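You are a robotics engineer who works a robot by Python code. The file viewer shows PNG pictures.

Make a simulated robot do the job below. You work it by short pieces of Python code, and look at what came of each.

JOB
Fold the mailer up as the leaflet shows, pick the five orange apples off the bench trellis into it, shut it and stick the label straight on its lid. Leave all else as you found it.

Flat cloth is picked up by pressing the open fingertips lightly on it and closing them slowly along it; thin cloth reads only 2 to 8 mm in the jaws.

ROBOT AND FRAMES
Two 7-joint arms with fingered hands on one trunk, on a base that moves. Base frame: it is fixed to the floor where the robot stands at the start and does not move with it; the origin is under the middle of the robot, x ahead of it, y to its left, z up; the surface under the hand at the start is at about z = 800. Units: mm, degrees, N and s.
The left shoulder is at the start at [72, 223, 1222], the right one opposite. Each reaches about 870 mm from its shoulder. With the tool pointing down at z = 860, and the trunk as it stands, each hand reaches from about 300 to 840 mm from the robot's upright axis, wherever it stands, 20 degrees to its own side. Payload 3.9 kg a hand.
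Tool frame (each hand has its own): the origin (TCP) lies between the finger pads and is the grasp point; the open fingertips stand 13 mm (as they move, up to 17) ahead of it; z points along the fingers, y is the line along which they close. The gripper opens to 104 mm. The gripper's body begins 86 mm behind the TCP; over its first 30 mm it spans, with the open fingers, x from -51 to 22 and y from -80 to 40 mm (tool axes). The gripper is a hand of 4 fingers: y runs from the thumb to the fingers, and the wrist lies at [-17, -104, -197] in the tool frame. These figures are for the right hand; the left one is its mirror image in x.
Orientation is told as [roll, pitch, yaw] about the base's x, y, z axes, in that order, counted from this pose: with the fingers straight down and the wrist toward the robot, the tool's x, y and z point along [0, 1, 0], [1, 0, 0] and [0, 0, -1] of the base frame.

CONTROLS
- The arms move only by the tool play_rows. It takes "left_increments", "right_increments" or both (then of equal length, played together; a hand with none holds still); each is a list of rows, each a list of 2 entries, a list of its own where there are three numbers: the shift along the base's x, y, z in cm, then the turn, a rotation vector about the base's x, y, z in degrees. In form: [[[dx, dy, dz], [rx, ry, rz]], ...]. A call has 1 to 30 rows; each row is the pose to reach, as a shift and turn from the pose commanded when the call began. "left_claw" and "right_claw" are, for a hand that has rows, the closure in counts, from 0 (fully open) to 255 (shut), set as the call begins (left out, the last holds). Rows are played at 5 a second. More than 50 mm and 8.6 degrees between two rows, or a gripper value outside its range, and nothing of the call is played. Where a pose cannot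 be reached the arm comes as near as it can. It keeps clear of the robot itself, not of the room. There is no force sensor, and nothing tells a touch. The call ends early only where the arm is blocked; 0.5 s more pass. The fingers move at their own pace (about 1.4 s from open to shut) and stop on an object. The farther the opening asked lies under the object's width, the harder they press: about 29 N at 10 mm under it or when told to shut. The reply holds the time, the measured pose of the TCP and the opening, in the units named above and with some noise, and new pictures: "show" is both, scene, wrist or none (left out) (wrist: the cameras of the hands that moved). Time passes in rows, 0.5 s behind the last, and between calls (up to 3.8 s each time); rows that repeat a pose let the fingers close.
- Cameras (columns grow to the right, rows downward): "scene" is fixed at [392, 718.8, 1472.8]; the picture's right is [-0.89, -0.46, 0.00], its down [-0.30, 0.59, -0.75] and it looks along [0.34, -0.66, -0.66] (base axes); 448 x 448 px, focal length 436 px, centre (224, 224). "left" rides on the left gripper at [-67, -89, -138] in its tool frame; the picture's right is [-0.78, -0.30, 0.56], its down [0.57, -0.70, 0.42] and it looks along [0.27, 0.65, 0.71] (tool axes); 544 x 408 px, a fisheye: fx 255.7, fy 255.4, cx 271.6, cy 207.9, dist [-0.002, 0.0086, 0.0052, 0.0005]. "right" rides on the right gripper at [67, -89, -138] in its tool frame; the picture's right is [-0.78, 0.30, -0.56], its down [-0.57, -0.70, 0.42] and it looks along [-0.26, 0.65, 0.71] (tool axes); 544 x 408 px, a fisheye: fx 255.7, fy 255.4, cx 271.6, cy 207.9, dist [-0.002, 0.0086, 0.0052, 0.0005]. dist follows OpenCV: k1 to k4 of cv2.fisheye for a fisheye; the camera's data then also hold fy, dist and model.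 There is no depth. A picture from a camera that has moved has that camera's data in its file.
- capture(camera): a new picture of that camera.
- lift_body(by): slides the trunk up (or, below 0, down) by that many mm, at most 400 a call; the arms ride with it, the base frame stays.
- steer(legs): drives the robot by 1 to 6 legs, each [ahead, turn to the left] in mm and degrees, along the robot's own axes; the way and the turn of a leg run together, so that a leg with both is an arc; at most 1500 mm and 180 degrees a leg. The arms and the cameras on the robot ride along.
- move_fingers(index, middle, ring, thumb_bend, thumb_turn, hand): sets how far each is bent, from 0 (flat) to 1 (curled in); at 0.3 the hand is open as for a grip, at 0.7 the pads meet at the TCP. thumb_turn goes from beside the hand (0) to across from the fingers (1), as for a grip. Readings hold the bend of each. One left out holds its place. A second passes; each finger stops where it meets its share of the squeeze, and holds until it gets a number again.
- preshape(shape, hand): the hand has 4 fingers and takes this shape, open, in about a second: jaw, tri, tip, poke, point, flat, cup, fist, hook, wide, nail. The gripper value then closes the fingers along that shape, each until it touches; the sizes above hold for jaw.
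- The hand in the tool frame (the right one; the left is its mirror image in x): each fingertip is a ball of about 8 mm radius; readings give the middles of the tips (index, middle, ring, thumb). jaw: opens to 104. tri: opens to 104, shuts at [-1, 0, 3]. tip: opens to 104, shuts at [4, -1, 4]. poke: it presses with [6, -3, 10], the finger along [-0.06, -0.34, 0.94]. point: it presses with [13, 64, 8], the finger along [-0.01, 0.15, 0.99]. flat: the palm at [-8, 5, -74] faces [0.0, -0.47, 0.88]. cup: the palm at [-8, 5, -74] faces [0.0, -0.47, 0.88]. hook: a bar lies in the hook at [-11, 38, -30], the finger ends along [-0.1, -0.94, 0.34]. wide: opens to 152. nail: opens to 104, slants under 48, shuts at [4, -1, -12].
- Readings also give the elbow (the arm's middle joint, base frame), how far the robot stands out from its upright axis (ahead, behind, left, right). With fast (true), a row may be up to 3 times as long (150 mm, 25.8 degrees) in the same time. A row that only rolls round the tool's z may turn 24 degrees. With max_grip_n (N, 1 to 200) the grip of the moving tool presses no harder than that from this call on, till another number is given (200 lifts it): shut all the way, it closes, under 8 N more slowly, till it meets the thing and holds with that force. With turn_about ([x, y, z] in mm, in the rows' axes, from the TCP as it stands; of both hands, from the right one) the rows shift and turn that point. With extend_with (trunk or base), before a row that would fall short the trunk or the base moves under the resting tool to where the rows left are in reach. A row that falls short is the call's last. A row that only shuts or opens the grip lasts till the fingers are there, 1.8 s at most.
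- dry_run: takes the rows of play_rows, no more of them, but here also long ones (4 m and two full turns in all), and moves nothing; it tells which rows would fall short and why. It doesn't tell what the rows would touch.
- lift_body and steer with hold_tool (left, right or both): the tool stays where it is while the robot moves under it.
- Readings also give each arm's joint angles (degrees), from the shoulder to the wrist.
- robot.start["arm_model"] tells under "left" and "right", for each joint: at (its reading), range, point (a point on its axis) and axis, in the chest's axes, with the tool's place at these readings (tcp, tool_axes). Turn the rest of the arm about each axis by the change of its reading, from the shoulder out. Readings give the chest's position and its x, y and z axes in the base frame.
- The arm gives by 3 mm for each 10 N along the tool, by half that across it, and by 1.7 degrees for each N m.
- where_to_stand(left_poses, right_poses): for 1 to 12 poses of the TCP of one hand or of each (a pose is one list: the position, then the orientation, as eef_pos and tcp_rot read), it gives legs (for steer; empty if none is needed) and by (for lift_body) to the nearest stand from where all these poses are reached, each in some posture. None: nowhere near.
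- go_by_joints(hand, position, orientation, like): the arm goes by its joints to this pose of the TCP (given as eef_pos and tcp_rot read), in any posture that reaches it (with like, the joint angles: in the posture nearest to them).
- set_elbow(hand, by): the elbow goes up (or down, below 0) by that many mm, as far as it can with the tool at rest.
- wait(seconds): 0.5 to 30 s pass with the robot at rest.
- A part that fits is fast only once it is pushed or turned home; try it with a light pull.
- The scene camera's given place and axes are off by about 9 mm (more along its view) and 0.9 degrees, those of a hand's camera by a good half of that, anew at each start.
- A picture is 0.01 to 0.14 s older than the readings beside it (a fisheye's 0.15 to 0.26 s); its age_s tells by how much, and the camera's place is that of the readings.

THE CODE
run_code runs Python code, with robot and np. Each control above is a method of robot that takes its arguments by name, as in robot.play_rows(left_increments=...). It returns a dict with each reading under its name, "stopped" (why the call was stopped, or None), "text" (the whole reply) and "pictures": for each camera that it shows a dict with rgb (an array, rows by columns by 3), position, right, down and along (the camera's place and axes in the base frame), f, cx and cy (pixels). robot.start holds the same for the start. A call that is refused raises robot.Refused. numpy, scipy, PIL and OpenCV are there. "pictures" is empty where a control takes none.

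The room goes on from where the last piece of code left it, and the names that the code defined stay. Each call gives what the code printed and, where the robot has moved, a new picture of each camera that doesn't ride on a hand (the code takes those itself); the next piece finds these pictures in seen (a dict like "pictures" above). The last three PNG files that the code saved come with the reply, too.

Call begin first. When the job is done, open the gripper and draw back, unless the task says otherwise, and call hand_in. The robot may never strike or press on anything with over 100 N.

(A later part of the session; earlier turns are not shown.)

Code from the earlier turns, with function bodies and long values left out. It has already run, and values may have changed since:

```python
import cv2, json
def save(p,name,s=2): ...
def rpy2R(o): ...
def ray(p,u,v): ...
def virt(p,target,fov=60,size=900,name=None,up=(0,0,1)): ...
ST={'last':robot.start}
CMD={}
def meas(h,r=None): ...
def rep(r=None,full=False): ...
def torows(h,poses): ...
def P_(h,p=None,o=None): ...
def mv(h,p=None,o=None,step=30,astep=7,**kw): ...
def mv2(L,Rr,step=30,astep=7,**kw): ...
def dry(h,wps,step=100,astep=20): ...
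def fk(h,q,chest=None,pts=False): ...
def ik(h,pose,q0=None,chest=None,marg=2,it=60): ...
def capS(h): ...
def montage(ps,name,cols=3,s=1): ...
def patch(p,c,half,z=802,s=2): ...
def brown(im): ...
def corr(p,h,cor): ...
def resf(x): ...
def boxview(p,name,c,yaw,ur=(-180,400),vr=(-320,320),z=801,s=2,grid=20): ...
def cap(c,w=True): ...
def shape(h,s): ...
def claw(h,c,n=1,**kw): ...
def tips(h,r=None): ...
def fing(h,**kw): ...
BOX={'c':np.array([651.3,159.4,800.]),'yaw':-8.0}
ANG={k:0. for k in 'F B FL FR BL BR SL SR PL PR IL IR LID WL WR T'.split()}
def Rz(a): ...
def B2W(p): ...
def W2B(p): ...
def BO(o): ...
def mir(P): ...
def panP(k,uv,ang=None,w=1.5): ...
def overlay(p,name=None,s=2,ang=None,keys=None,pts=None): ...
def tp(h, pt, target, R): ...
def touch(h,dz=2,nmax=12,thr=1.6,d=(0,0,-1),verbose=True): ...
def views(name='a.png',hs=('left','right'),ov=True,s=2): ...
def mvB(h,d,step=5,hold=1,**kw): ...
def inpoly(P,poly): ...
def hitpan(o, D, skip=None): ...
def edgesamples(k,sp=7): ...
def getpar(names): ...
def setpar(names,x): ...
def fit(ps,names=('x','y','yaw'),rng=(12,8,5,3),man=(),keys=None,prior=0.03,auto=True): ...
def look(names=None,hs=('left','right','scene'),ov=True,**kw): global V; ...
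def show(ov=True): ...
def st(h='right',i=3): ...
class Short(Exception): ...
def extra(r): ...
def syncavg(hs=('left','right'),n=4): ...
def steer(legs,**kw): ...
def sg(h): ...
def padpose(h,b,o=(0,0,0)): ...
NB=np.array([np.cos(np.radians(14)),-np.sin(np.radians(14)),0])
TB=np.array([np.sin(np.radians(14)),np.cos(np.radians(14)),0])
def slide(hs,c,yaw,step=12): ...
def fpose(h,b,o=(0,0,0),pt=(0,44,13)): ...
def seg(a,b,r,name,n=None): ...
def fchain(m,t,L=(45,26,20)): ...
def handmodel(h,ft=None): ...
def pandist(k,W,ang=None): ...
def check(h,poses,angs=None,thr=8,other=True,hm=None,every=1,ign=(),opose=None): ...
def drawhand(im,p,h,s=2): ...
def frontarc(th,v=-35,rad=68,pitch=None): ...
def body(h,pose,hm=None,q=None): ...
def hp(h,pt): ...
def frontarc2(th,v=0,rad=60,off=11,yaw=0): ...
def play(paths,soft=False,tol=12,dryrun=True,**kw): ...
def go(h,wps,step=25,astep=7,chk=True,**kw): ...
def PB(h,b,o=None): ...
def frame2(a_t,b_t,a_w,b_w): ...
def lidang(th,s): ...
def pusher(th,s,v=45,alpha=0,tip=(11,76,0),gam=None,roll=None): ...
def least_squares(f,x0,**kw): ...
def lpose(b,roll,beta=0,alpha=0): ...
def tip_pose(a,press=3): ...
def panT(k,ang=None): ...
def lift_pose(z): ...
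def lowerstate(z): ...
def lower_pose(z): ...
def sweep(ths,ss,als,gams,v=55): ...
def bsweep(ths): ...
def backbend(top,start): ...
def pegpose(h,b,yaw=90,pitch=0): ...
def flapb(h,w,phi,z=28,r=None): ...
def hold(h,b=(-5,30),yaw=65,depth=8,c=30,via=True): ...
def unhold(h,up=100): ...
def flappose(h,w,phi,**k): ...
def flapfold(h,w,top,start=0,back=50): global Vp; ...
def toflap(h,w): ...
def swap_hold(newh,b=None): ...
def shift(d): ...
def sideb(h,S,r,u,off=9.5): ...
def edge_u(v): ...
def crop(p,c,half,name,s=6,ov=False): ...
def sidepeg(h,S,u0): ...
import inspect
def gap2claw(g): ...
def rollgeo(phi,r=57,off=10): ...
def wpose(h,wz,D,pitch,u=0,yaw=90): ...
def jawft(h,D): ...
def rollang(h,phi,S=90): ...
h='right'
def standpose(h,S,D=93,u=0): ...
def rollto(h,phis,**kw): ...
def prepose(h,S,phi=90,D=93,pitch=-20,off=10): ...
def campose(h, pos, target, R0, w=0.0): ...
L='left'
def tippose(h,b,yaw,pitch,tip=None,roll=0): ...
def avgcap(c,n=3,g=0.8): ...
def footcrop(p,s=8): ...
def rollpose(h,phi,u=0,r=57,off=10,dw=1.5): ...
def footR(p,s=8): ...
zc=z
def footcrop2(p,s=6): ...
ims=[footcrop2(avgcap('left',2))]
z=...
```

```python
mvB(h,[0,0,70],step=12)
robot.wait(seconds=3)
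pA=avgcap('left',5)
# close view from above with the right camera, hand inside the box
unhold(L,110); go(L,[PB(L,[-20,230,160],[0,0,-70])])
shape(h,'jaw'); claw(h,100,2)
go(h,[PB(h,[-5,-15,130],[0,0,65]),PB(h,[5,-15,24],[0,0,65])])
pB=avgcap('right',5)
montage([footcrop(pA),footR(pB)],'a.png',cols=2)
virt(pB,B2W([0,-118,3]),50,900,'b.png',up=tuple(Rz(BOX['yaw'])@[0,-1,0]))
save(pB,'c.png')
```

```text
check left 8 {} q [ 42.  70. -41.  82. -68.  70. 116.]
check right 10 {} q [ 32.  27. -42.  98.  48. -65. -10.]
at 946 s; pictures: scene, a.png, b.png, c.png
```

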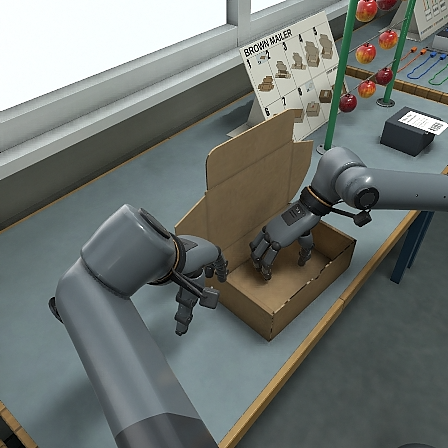

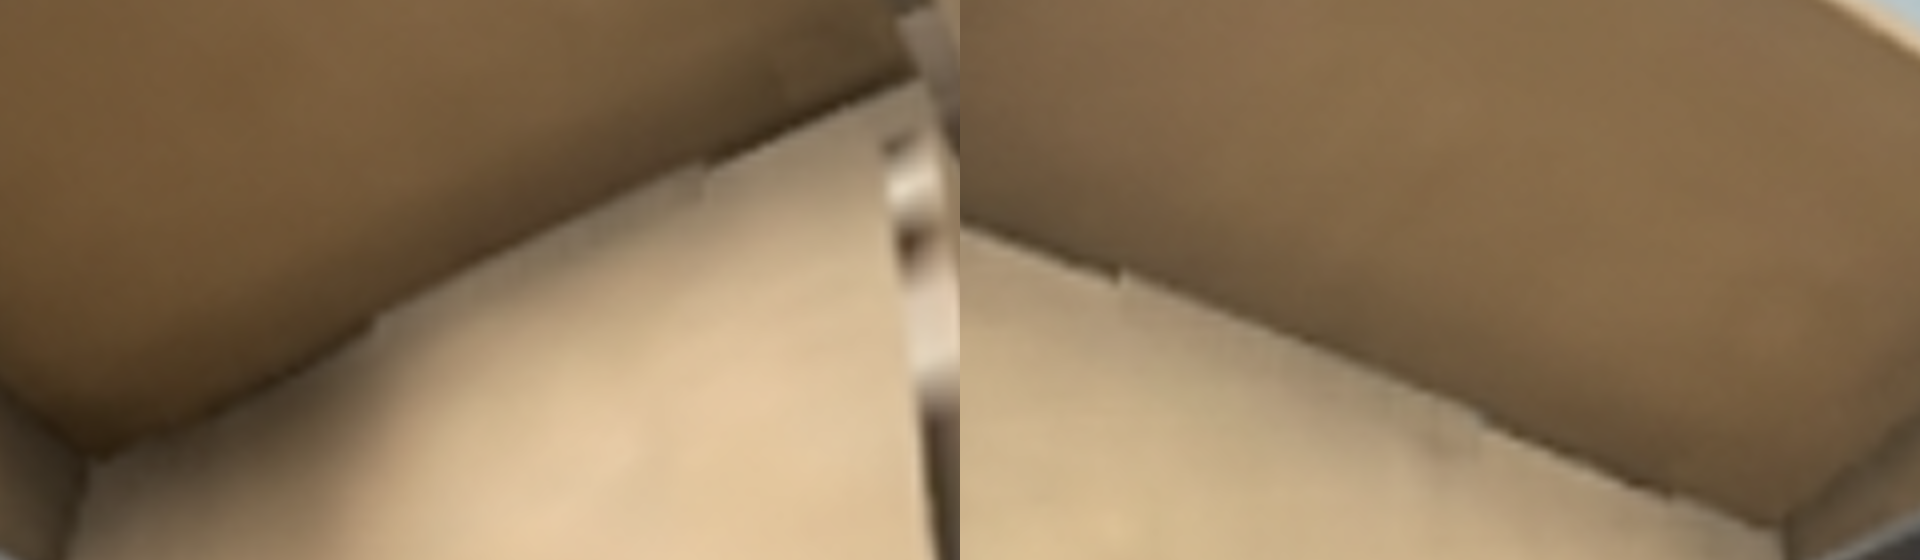

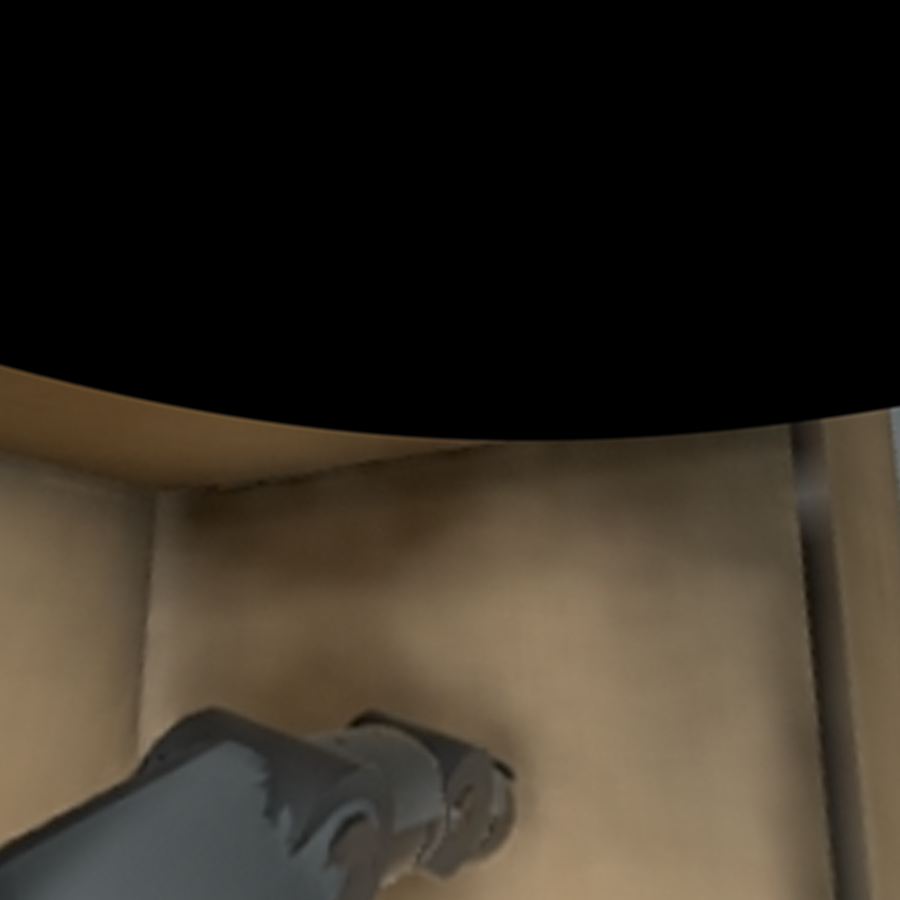

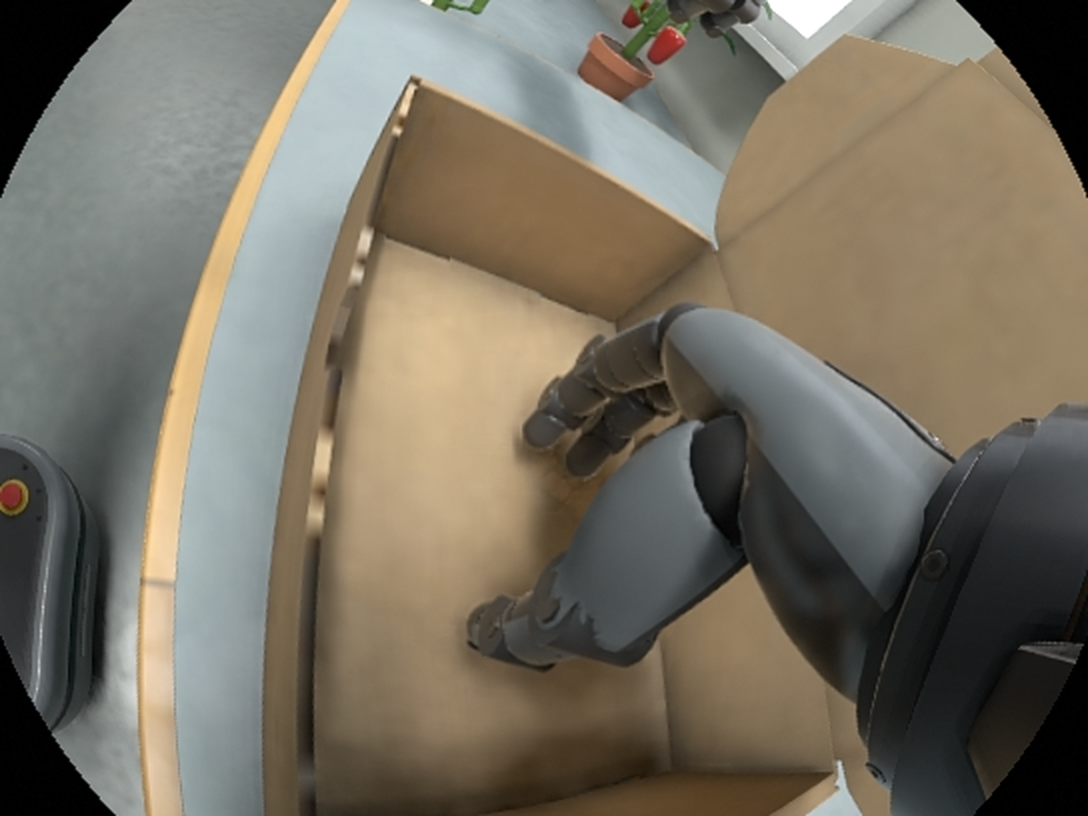

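```python
ANG.update(SR=90,PR=90,IR=90)
go(h,[PB(h,[0,-15,130],[0,0,65]),PB(h,[-90,-200,200],[0,0,30])])
go(L,[PB(L,[-90,260,200],[0,0,-30])])
rep(full=True)
r=ST['last']; print([ (k,r[k]) for k in r if 'stand' in k or 'reach' in k or 'out' in k])
def NT(p): return np.array([p[0]*NB[0]+p[1]*NB[1],p[0]*TB[0]+p[1]*TB[1]]+list(p[2:]))
def W_(n,t,z): return np.array([n*NB[0]+t*TB[0],n*NB[1]+t*TB[1],z])
print(NT(r['robot x, y, heading'][:2]),NT(BOX['c']))
```

```text
check right 14 {} q [  11.   17.   -6.  142.   27. -109.    6.]
check left 6 {} q [ 25. 103. -33. 113. -69.  41. 162.]
left [ 551.8  421.6 1000.5] [  0.2  -0.2 -48.5] gap 92.1 err [ 0.7 -1.1  0.5] [-0.  -0.3  0.1]
   j [25.3, 103.7, -33.6, 113.0, -69.1, 40.6, 161.7] elb [238.5, 734.4, 1257.8] bend [0.35, 0.35, 0.35, 0.34, 0.98] tips [[-12.3, 52.4, 3.4], [11.0, 52.5, 4.0], [33.6, 52.8, 0.3], [-0.3, -53.7, 2.7]]
right [ 405.1  -14.6 1000.2] [-0.1 -0.2 11.5] gap 63.3 err [ 0.5 -1.2  0.2] [-0.1 -0.2  0.1]
   j [9.5, 35.6, -8.2, 144.0, 39.8, -98.9, 18.5] elb [57.6, -133.1, 961.3] bend [0.46, 0.46, 0.46, 0.45, 0.99] tips [[10.0, 39.6, 3.8], [-11.0, 39.8, 4.5], [-32.8, 39.0, -0.9], [0.1, -39.6, 3.3]]
t 951.4 base [9.8, 276.2, -14.1] chest [7.8, 275.6, 1190.5] stopped None
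[("left joints allow a turn about the tool's z of", [340.0, 0.0]), ('stands out', [573.0, 242.0, 575.0, 458.0])]
[-57.3 270.4] [501.5 277.1 800. ]
at 951 s; pictures: scene
```

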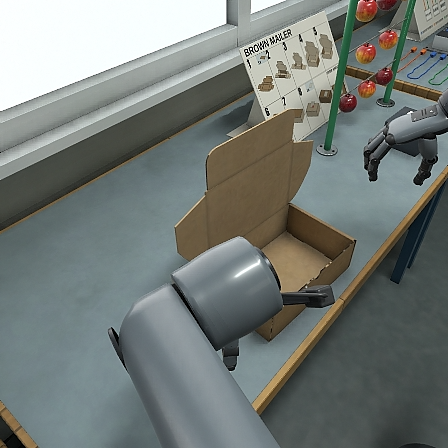

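```python
def RB(a,l,z):
    x,y,th=ST['last']['robot x, y, heading']; return Rz(th)@np.array([a,l,0])+[x,y,z]
def RO(o): return Rz(ST['last']['robot x, y, heading'][2])@rpy2R(o)
r=robot.set_elbow(hand=L,by=-150); ST['last']=r
go(L,[(RB(400,330,1000),RO([0,0,-40]))])
rep(full=True); print(ST['last']['stands out'])
steer([[-150,0],[0,-60],[289,0],[0,60],[60,0]])
print(NT(ST['last']['robot x, y, heading'][:2])); rep(full=True)
look(hs=('right','left','scene'),ov=False)
```

```text
check left 5 {} q [-23.  67.  30. 118. -87.  73. 149.]
left [ 477.5  498.2 1002.2] [  0.3  -0.3 -54.3] gap 92.1 err [-0.6 -0.6  2.2] [-0.1 -0.4 -0.2]
   j [-22.4, 66.1, 30.5, 118.4, -86.7, 73.7, 148.9] elb [146.2, 749.9, 1089.4] bend [0.35, 0.35, 0.35, 0.34, 0.98] tips [[-12.3, 52.4, 3.4], [11.0, 52.5, 4.0], [33.6, 52.8, 0.3], [-0.3, -53.7, 2.7]]
right [ 404.6  -14.4 1000.6] [-0.1 -0.3 11.5] gap 63.3 err [-0.  -1.   0.6] [-0.  -0.3  0.1]
   j [9.5, 35.4, -8.1, 144.0, 39.7, -99.1, 18.4] elb [61.7, -135.1, 962.1] bend [0.46, 0.46, 0.46, 0.45, 0.99] tips [[10.0, 39.6, 3.8], [-11.0, 39.8, 4.5], [-32.8, 39.0, -0.9], [0.1, -39.6, 3.3]]
t 954.3 base [9.8, 276.2, -14.1] chest [7.0, 275.1, 1190.1] stopped None
[532.0, 242.0, 558.0, 457.0]
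[] None [0.4, 17.9, -13.3]
[-3.9 17.5]
left [ 470.   245.6 1001.1] [  0.1  -0.2 -53.7] gap 92.1 err [ 0.1  0.  -0.1] [-0. -0.  0.]
   j [-22.3, 66.3, 30.3, 118.3, -86.7, 73.8, 149.0] elb [133.5, 493.4, 1092.9] bend [0.35, 0.35, 0.35, 0.34, 0.98] tips [[-12.3, 52.4, 3.4], [11.0, 52.5, 4.0], [33.6, 52.8, 0.3], [-0.3, -53.7, 2.7]]
right [ 400.6 -266.6 1000.6] [ 0.  -0.1 12. ] gap 63.3 err [ 0.1 -0.1 -0.1] [ 0.  0. -0.]
   j [9.7, 35.5, -8.2, 143.8, 39.9, -99.3, 18.5] elb [55.3, -391.6, 960.9] bend [0.46, 0.46, 0.46, 0.45, 0.99] tips [[10.0, 39.6, 3.8], [-11.0, 39.8, 4.5], [-32.8, 39.0, -0.9], [0.1, -39.6, 3.3]]
t 964.7 base [0.4, 17.9, -13.3] chest [0.7, 18.9, 1190.6] stopped None
at 965 s; pictures: scene, right.png, left.png, scene.png
```

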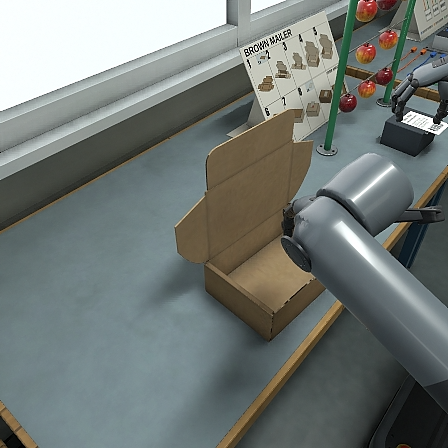

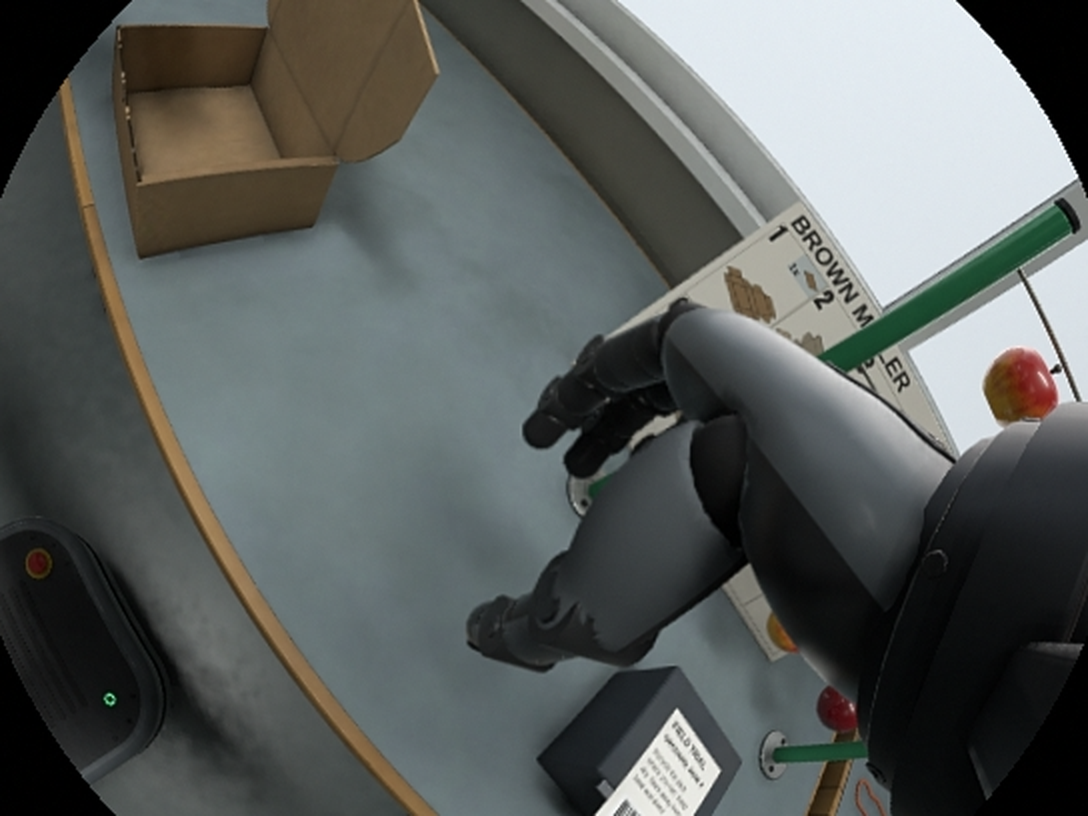

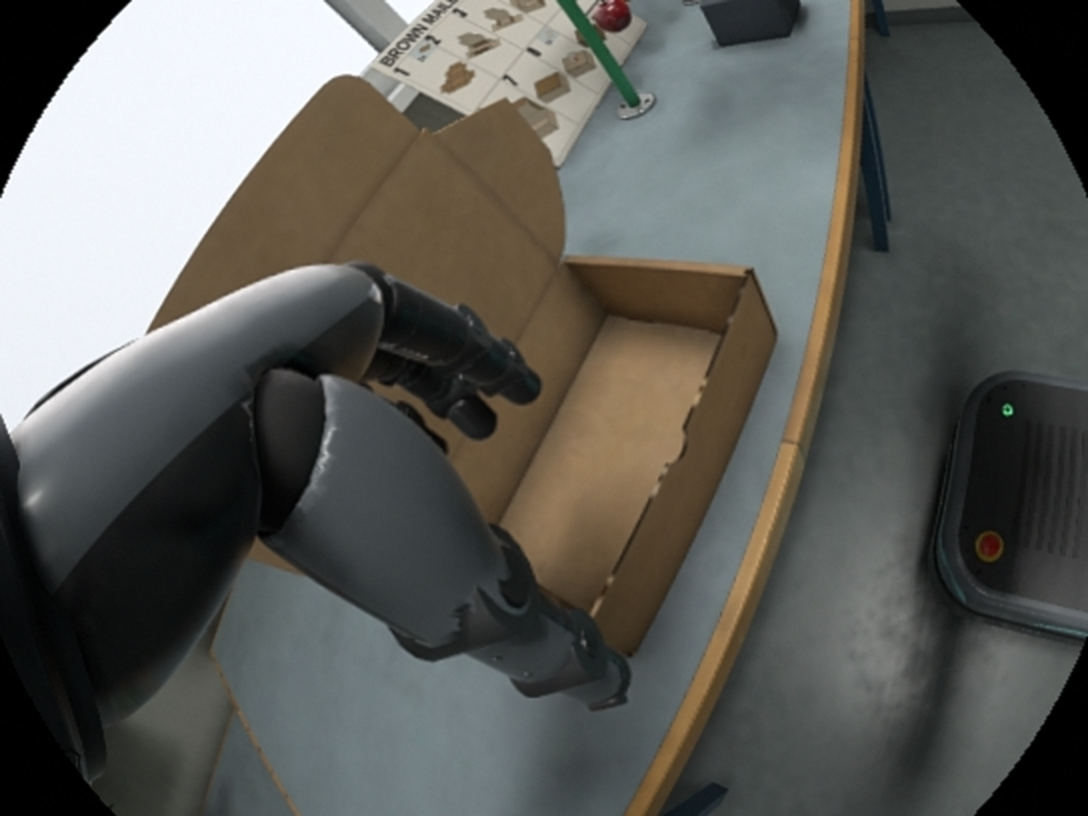

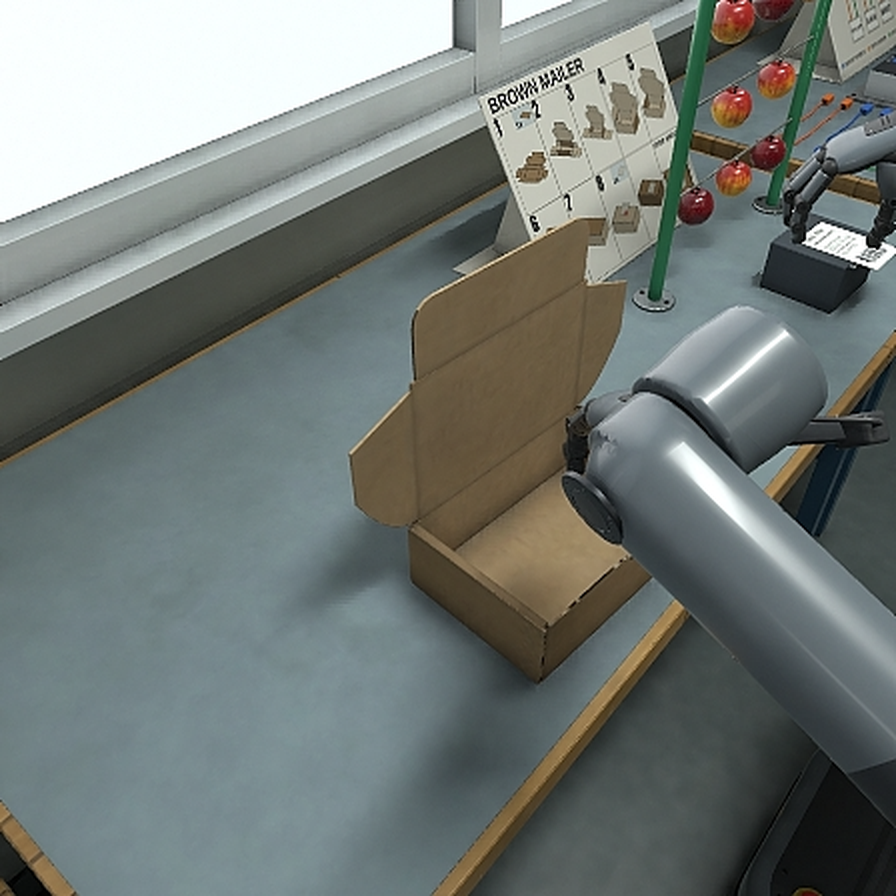

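```python
def NO(o): return Rz(-14)@rpy2R(o)
def PN(n,t,z,o): return (W_(n,t,z),NO(o))
def camN(h,pos,o): return tp(h,hp(h,(67,-89,-138)),W_(*pos),NO(o))
go(L,[(RB(380,480,1000),RO([0,0,-30]))])
TV=[]
for pos,o in (((370,-230,1080),[0,-25,-50]),((390,-450,1080),[0,-25,-25]),((400,-400,980),[0,-40,-35])):
    go(h,[camN(h,pos,o)]); TV.append(avgcap(h,2,g=1.0))
for i,p in enumerate(TV): save(p,'t%d.png'%i)
```

```text
check left 7 {} q [-30.  61.  44. 102. -85.  80. 135.]
check right 12 {'IK': (-19.5, 6)} q [-10. -21.   2. 142. -50. -70.  21.]
DRY 0 right hand would fall short: row 3, 4, 5, 6, 7, 8, 9, 10, 11, 12 (row 3: the arm would meet the robot's body; short by 10.0 mm and 4.0 degrees; another posture of the arm reaches the last pose; with extend_with the robot looks for a place from which the rows are in reach)
right fingertips at the last pose, as now bent (base frame): [[329.0, -496.0, 1005.0], [311.0, -506.0, 1005.0], [290.0, -514.0, 1008.0], [288.0, -436.0, 972.0]]
Traceback (most recent call last):
  File "code138", line 7, in <module>
    go(h,[camN(h,pos,o)]); TV.append(avgcap(h,2,g=1.0))
    ~~^^^^^^^^^^^^^^^^^^^
  File "code44", line 29, in go
    return play({h:w},**kw)
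  File "code44", line 12, in play
    raise Short()
Short
at 967 s; pictures: scene
```

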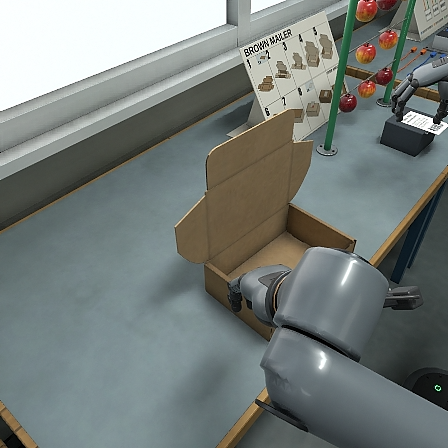

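```python
def dr(h,poses):
    t=robot.dry_run(**{h+'_increments':torows(h,poses)})['text'].split('\n')[0]; return 'ok' if t.startswith('every') else t[:230]
for pos,o in (((430,-330,1060),[0,-25,-35]),((430,-450,1080),[0,-25,-25]),((420,-400,1000),[0,-35,-30]),((420,-400,1000),[0,-35,-15]),((430,-520,1000),[0,-35,-10]),((480,-250,1040),[0,-25,-50]),((480,-150,1040),[0,-25,-60])):
    ps=camN(h,pos,o); print(pos,o,np.round(NT(ps[0])),dr(h,[ps]))
```

```text
(430, -330, 1060) [0, -25, -35] [ 505. -465.  973.] ok
(430, -450, 1080) [0, -25, -25] [ 528. -569.  993.] ok
(420, -400, 1000) [0, -35, -30] [ 518. -534.  938.] ok
(420, -400, 1000) [0, -35, -15] [ 550. -504.  938.] ok
(430, -520, 1000) [0, -35, -10] [ 568. -612.  938.] ok
(480, -250, 1040) [0, -25, -50] [ 518. -400.  953.] ok
(480, -150, 1040) [0, -25, -60] [ 491. -304.  953.] ok
at 967 s; pictures: scene
```

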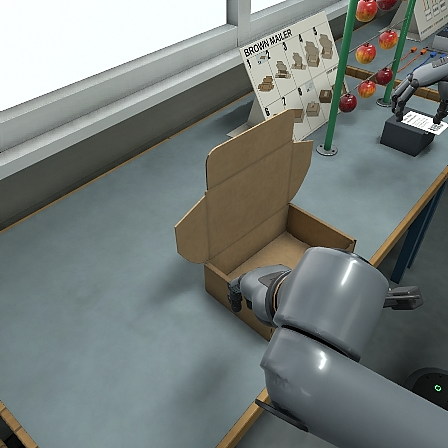

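```python
TV=[]
for pos,o in (((430,-330,1075),[0,-30,-40]),((430,-480,1075),[0,-30,-25]),((420,-400,1000),[0,-35,-35])):
    go(h,[camN(h,pos,o)]); TV.append(avgcap(h,2,g=1.0))
for i,p in enumerate(TV): save(p,'t%d.png'%i)
```

```text
check right 13 {} q [  8.  -5.  26. 127. -22. -65.   9.]
check right 6 {} q [ -1.  33.  32. 107.  24. -54.   8.]
check right 4 {} q [ -6.  11.  25. 115.  -6. -44.  19.]
at 975 s; pictures: scene, t0.png, t1.png, t2.png
```

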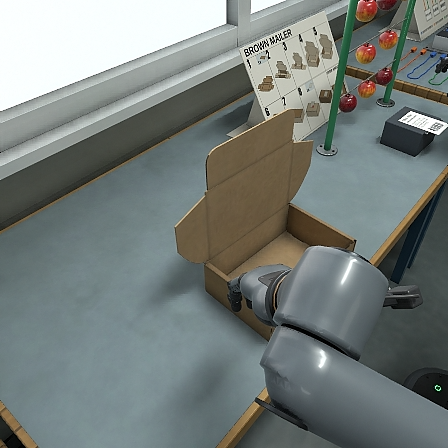

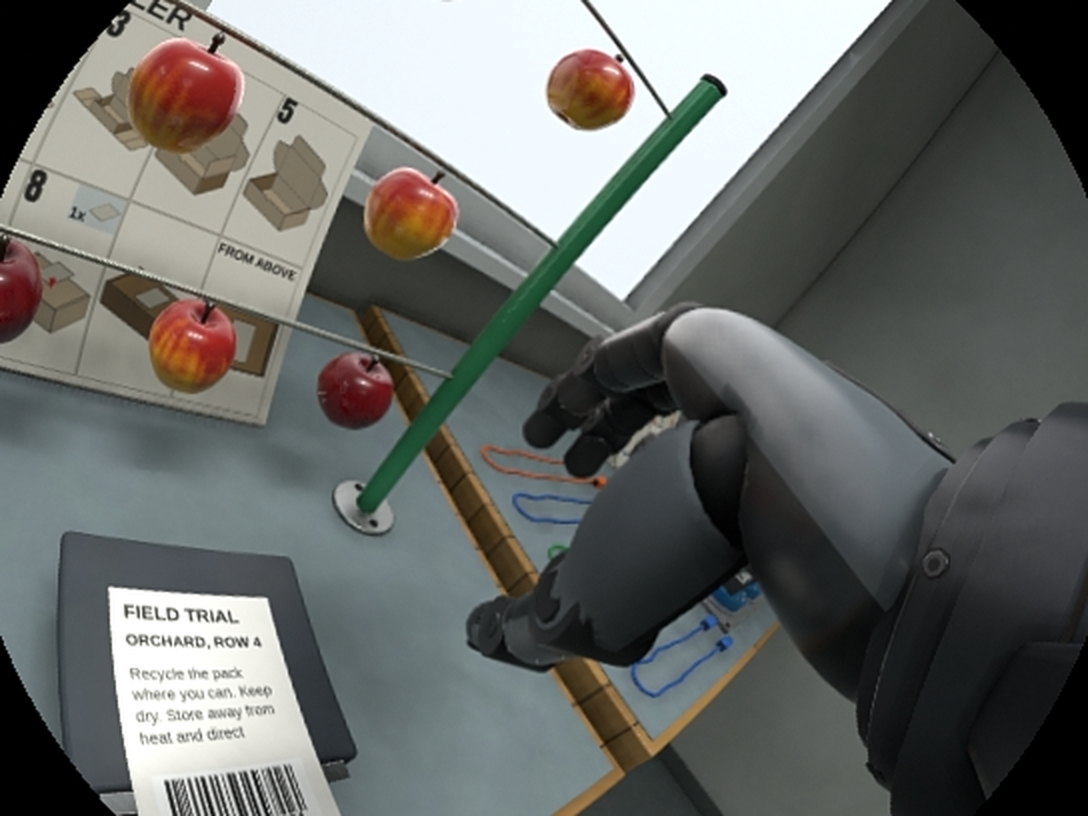

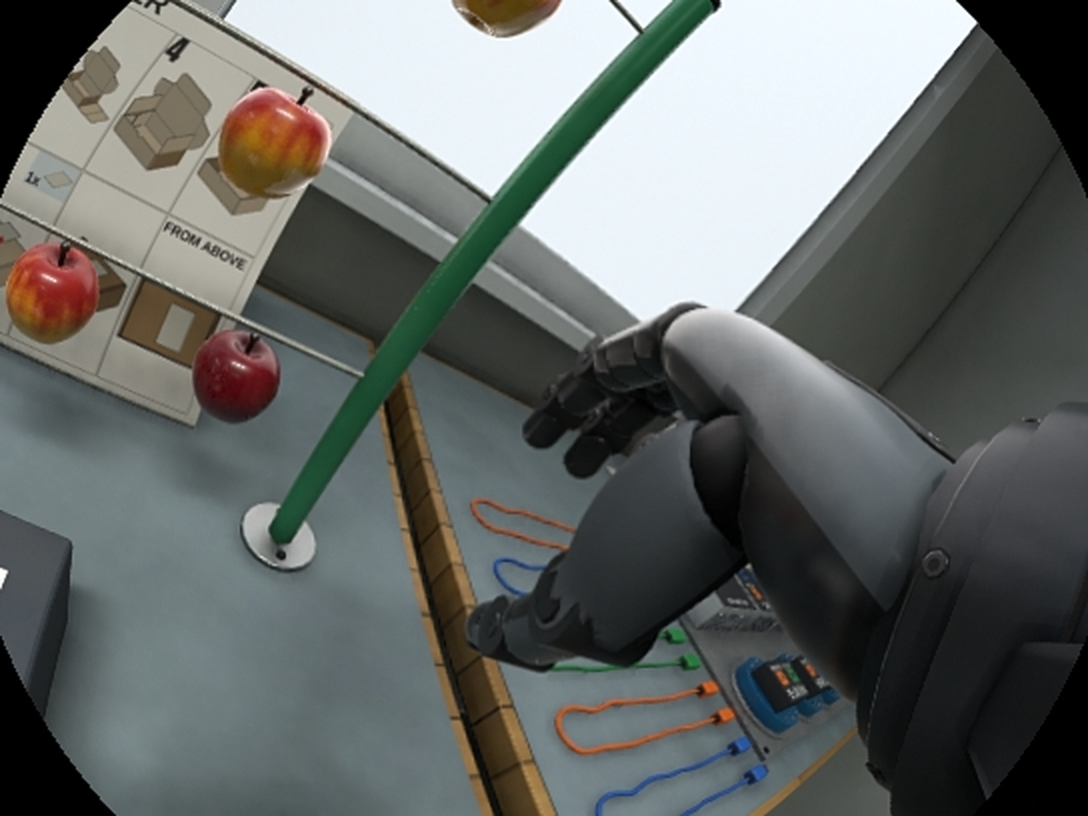

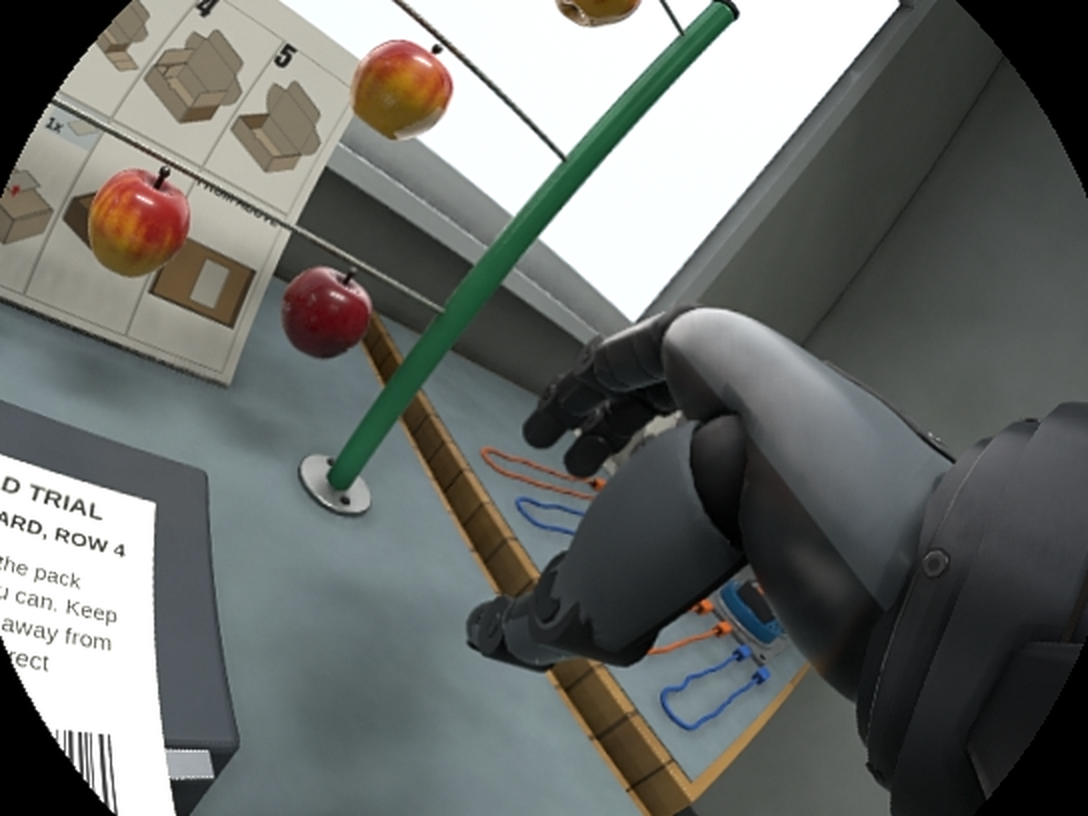

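```python
for pos,o in (((400,-420,1060),[0,-55,-15]),((400,-280,1060),[0,-55,-30]),((440,-130,1040),[0,-45,-50])):
    ps=camN(h,pos,o); print(np.round(NT(ps[0])),dr(h,[ps]))
    try:
        go(h,[ps]); TV.append(avgcap(h,2,g=1.0))
    except Short: pass
for i,p in enumerate(TV[3:]): save(p,'t%d.png'%i)
```

```text
[ 541. -527. 1054.] ok
check right 5 {} q [-13.  30.  26. 118.  22. -23.  13.]
[ 509. -420. 1054.] ok
check right 5 {} q [ -8.  -9.  14. 133. -24. -33.  13.]
[ 492. -296. 1005.] ok
check right 6 {} q [-14. -21. -11. 123. -85. -52.  55.]
at 981 s; pictures: scene, t0.png, t1.png, t2.png
```

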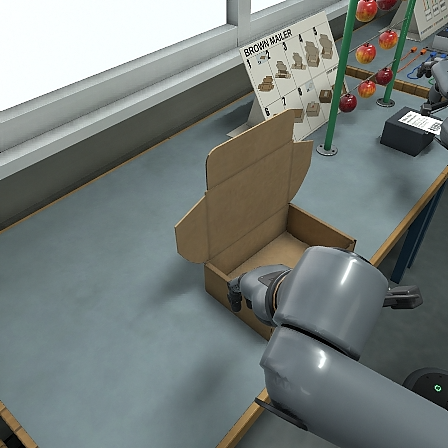

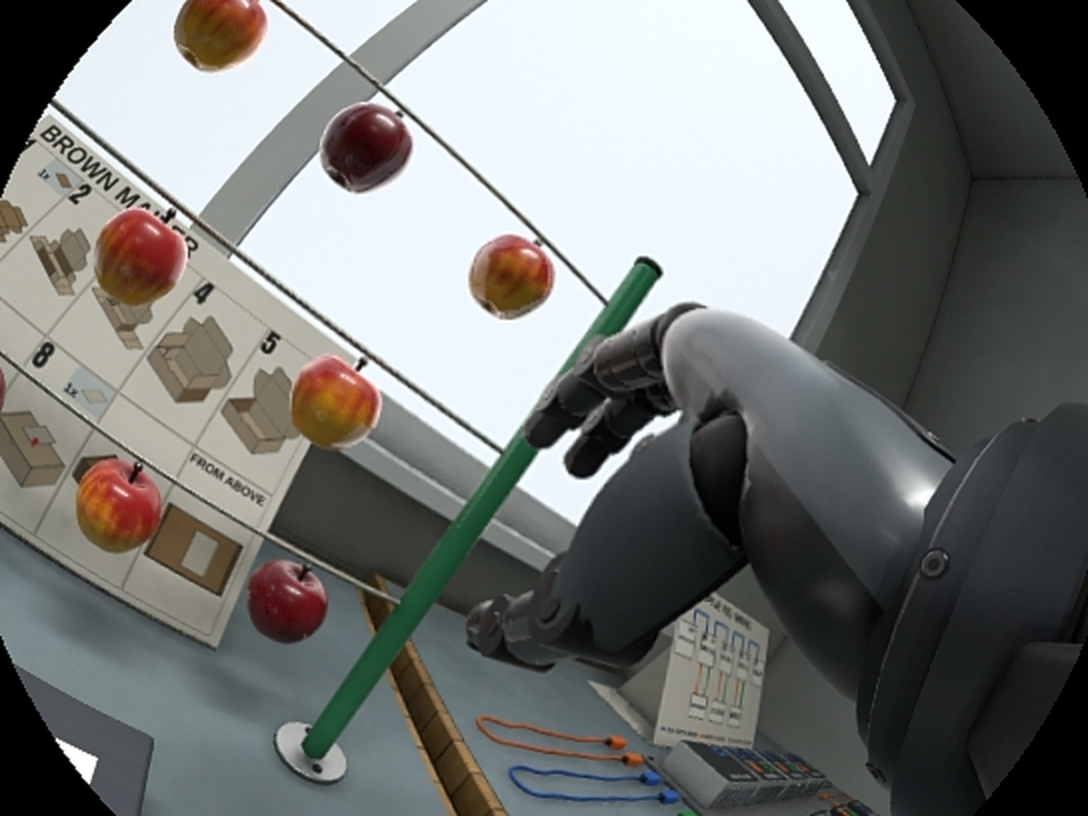

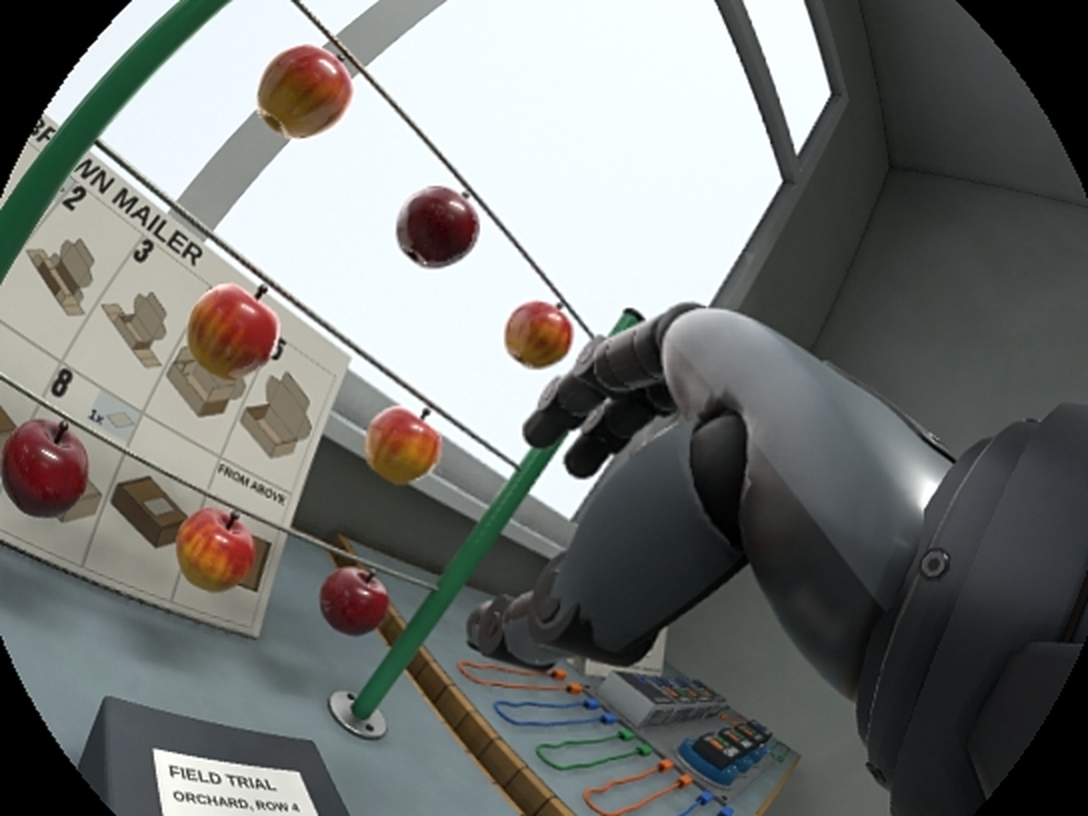

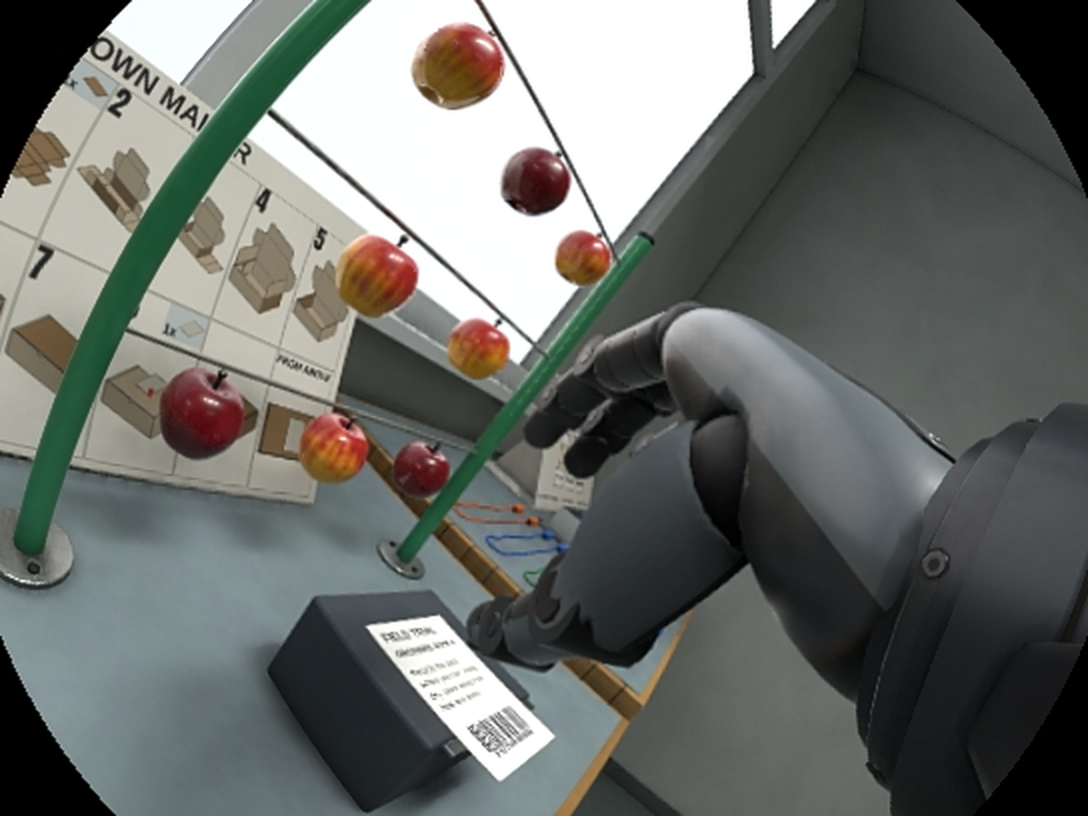

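```python
def tri2(obs):
    A=np.zeros((3,3));b=np.zeros(3);R_=[]
    for p,px in obs:
        uv=(np.array(px,float)+0.5)/2-0.5; d=np.array(ray(p,uv)).reshape(-1)[-3:]; d=d/np.linalg.norm(d); M=np.eye(3)-np.outer(d,d); A+=M;b+=M@p['position'];R_.append((M,p['position']))
    X=np.linalg.solve(A,b); return X,[round(float(np.linalg.norm(M@(X-o))),1) for M,o in R_]
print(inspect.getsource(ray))
AP_obs={'TL':[(3,(220,27)),(4,(305,91)),(5,(458,66))],'Tm':[(3,(366,147)),(4,(438,226)),(5,(535,181))],'TR':[(0,(590,90)),(3,(512,276)),(4,(538,334)),(5,(583,258))],
'ML':[(0,(186,95)),(3,(141,256)),(4,(234,330)),(5,(377,275))],'MR':[(0,(411,213)),(1,(275,142)),(2,(402,89)),(3,(335,401)),(4,(404,445)),(5,(479,348))],
'Bl':[(4,(45,467)),(5,(202,413))],'BM':[(0,(192,346)),(1,(52,291)),(2,(139,222)),(3,(119,505)),(4,(215,549)),(5,(333,447))],'Br':[(0,(355,390)),(1,(236,376)),(2,(326,311)),(3,(287,601)),(4,(354,600)),(5,(421,469))]}
AP={}
for k,o in AP_obs.items():
    X,res=tri2([(TV[i],px) for i,px in o]); AP[k]=X; print(k,np.round(NT(X),1),res)
KN={'TL':[(4,(342,58)),(5,(493,33))],'TR':[(0,(619,59)),(3,(539,243)),(4,(559,306)),(5,(600,236))],'ML':[(0,(219,38)),(3,(171,212)),(4,(263,289)),(5,(404,240))],'MR':[(0,(440,175)),(1,(309,91)),(2,(437,48)),(3,(363,362)),(4,(427,412))],'BM':[(1,(65,245)),(2,(165,171)),(3,(138,465)),(4,(234,515))]}
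KP={}
for k,o in KN.items():
    X,res=tri2([(TV[i],px) for i,px in o]); KP[k]=X; print('knob',k,np.round(NT(X),1),res)
for nm,o in {'postR base':[(0,(364,507)),(1,(278,537)),(2,(335,485)),(3,(310,752)),(4,(357,715)),(5,(402,559))],'postR top':[(0,(713,84)),(3,(649,266)),(5,(646,238))],
 'wire top R':[(0,(668,115)),(1,(640,34)),(2,(682,34)),(3,(607,303))],'wire mid R':[(0,(556,247)),(1,(491,202)),(2,(565,161)),(3,(501,452))],'wire bot R':[(0,(452,376)),(1,(362,376)),(2,(445,312)),(3,(398,604))],
 'disp back L':[(0,(64,534)),(4,(106,698)),(5,(314,597))],'disp back R':[(0,(292,558)),(1,(72,543)),(2,(207,471)),(3,(153,737)),(4,(313,741)),(5,(433,592))],'disp front R':[(0,(356,757)),(2,(238,748)),(5,(528,697))],
 'lab top L':[(0,(108,588)),(4,(153,749)),(5,(367,626))],'lab top R':[(0,(268,598)),(2,(155,502)),(3,(97,758)),(4,(301,771)),(5,(438,615))]}.items():
    X,res=tri2([(TV[i],px) for i,px in o]); print(nm,np.round(NT(X),1),res)
ims=[virt(TV[i],AP[k],24,450)['rgb'] for k,i in (('TL',4),('TR',3),('ML',4),('MR',1),('BM',2),('MR',5))]
montage(ims,'a.png',cols=3)
print([round(2*np.linalg.norm(TV[i]['position']-AP[k])*np.tan(np.radians(12))/450,3) for k,i in (('TL',4),('TR',3),('ML',4),('MR',1),('BM',2),('MR',5))])
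```

```text
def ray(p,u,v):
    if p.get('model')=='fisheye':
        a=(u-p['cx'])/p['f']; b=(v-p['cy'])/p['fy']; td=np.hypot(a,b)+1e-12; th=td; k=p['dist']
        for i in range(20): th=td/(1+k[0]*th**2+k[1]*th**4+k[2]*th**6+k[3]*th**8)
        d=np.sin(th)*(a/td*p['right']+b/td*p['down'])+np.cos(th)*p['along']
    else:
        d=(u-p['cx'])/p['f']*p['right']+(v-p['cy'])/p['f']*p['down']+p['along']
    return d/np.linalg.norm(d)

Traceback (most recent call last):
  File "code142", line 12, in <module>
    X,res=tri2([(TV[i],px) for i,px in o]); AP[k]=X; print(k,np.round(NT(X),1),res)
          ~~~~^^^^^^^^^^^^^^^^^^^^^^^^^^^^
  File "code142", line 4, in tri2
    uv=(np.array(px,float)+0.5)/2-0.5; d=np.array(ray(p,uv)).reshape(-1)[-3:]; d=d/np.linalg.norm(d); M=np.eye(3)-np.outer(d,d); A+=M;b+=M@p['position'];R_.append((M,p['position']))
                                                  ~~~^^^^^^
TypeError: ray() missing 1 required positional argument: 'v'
at 981 s; pictures: none, as the robot has not moved
```

```python
def tri2(obs):
    A=np.zeros((3,3));b=np.zeros(3);R_=[]
    for p,px in obs:
        uv=(np.array(px,float)+0.5)/2-0.5; d=ray(p,*uv); M=np.eye(3)-np.outer(d,d); A+=M;b+=M@p['position'];R_.append((M,p['position']))
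    X=np.linalg.solve(A,b); return X,[round(float(np.linalg.norm(M@(X-o))),1) for M,o in R_]
AP={}
for k,o in AP_obs.items():
    X,res=tri2([(TV[i],px) for i,px in o]); AP[k]=X; print(k,np.round(NT(X),1),res)
KN={'TL':[(4,(342,58)),(5,(493,33))],'TR':[(0,(619,59)),(3,(539,243)),(4,(559,306)),(5,(600,236))],'ML':[(0,(219,38)),(3,(171,212)),(4,(263,289)),(5,(404,240))],'MR':[(0,(440,175)),(1,(309,91)),(2,(437,48)),(3,(363,362)),(4,(427,412))],'BM':[(1,(65,245)),(2,(165,171)),(3,(138,465)),(4,(234,515))]}
KP={}
for k,o in KN.items():
    X,res=tri2([(TV[i],px) for i,px in o]); KP[k]=X; print('knob',k,np.round(NT(X),1),res)
for nm,o in {'postR base':[(0,(364,507)),(1,(278,537)),(2,(335,485)),(3,(310,752)),(4,(357,715)),(5,(402,559))],'postR top':[(0,(713,84)),(3,(649,266)),(5,(646,238))],
 'wire top R':[(0,(668,115)),(1,(640,34)),(2,(682,34)),(3,(607,303))],'wire mid R':[(0,(556,247)),(1,(491,202)),(2,(565,161)),(3,(501,452))],'wire bot R':[(0,(452,376)),(1,(362,376)),(2,(445,312)),(3,(398,604))],
 'disp back L':[(0,(64,534)),(4,(106,698)),(5,(314,597))],'disp back R':[(0,(292,558)),(1,(72,543)),(2,(207,471)),(3,(153,737)),(4,(313,741)),(5,(433,592))],'disp front R':[(0,(356,757)),(2,(238,748)),(5,(528,697))],
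 'lab top L':[(0,(108,588)),(4,(153,749)),(5,(367,626))],'lab top R':[(0,(268,598)),(2,(155,502)),(3,(97,758)),(4,(301,771)),(5,(438,615))]}.items():
    X,res=tri2([(TV[i],px) for i,px in o]); print(nm,np.round(NT(X),1),res)
sel=(('TL',4),('TR',3),('ML',4),('MR',1),('BM',2),('MR',5))
ims=[virt(TV[i],AP[k],24,450)['rgb'] for k,i in sel]
montage(ims,'a.png',cols=3)
print([round(2*np.linalg.norm(TV[i]['position']-AP[k])*np.tan(np.radians(12))/450,3) for k,i in sel])
```

```text
TL [ 677.4 -279.9 1156. ] [1.3, 1.7, 0.7]
Tm [ 677.7 -394.2 1156.2] [1.2, 1.6, 0.7]
TR [ 677.1 -508.4 1155.8] [0.7, 1.9, 1.7, 0.7]
ML [ 678.1 -335.2 1036.3] [0.8, 1.5, 1.4, 0.8]
MR [ 678.1 -469.7 1036.3] [0.1, 0.7, 1.0, 2.2, 1.9, 1.0]
Bl [ 680.1 -281.4  915. ] [1.0, 1.0]
BM [ 678.2 -394.6  916.5] [0.6, 1.5, 1.2, 1.7, 1.6, 1.8]
Br [ 678.7 -509.8  916.5] [0.2, 1.3, 0.4, 1.5, 1.2, 1.3]
knob TL [ 680.5 -281.4 1186. ] [1.6, 1.6]
knob TR [ 677.7 -509.  1182.9] [0.7, 2.6, 1.7, 0.8]
knob ML [ 677.2 -334.7 1063.3] [0.1, 1.7, 1.9, 0.7]
knob MR [ 676.1 -469.2 1062.9] [0.6, 0.5, 0.7, 1.8, 1.4]
knob BM [ 675.6 -394.6  944.4] [0.5, 1.2, 2.2, 1.4]
postR base [ 678.  -583.6  802.5] [0.6, 1.5, 0.5, 1.5, 1.7, 1.5]
postR top [ 678.5 -582.2 1232.9] [1.2, 1.7, 0.6]
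wire top R [ 682.9 -575.8 1190.5] [0.7, 1.3, 1.7, 2.5]
wire mid R [ 679.3 -574.5 1068.3] [0.6, 0.5, 1.5, 2.6]
wire bot R [ 676.6 -573.6  950.2] [0.8, 0.7, 1.5, 1.0]
disp back L [ 580.4 -338.5  869.7] [0.9, 1.5, 1.4]
disp back R [ 573.7 -454.5  872.8] [0.5, 1.3, 0.5, 1.7, 0.8, 0.5]
disp front R [ 468.1 -450.3  869.9] [1.0, 0.4, 0.7]
lab top L [ 552.1 -357.4  874.2] [0.6, 1.1, 1.0]
lab top R [ 550.  -433.5  874.2] [0.7, 0.1, 1.2, 2.0, 1.6]
[np.float64(0.28), np.float64(0.291), np.float64(0.272), np.float64(0.237), np.float64(0.257), np.float64(0.394)]
at 981 s; pictures: a.png
```

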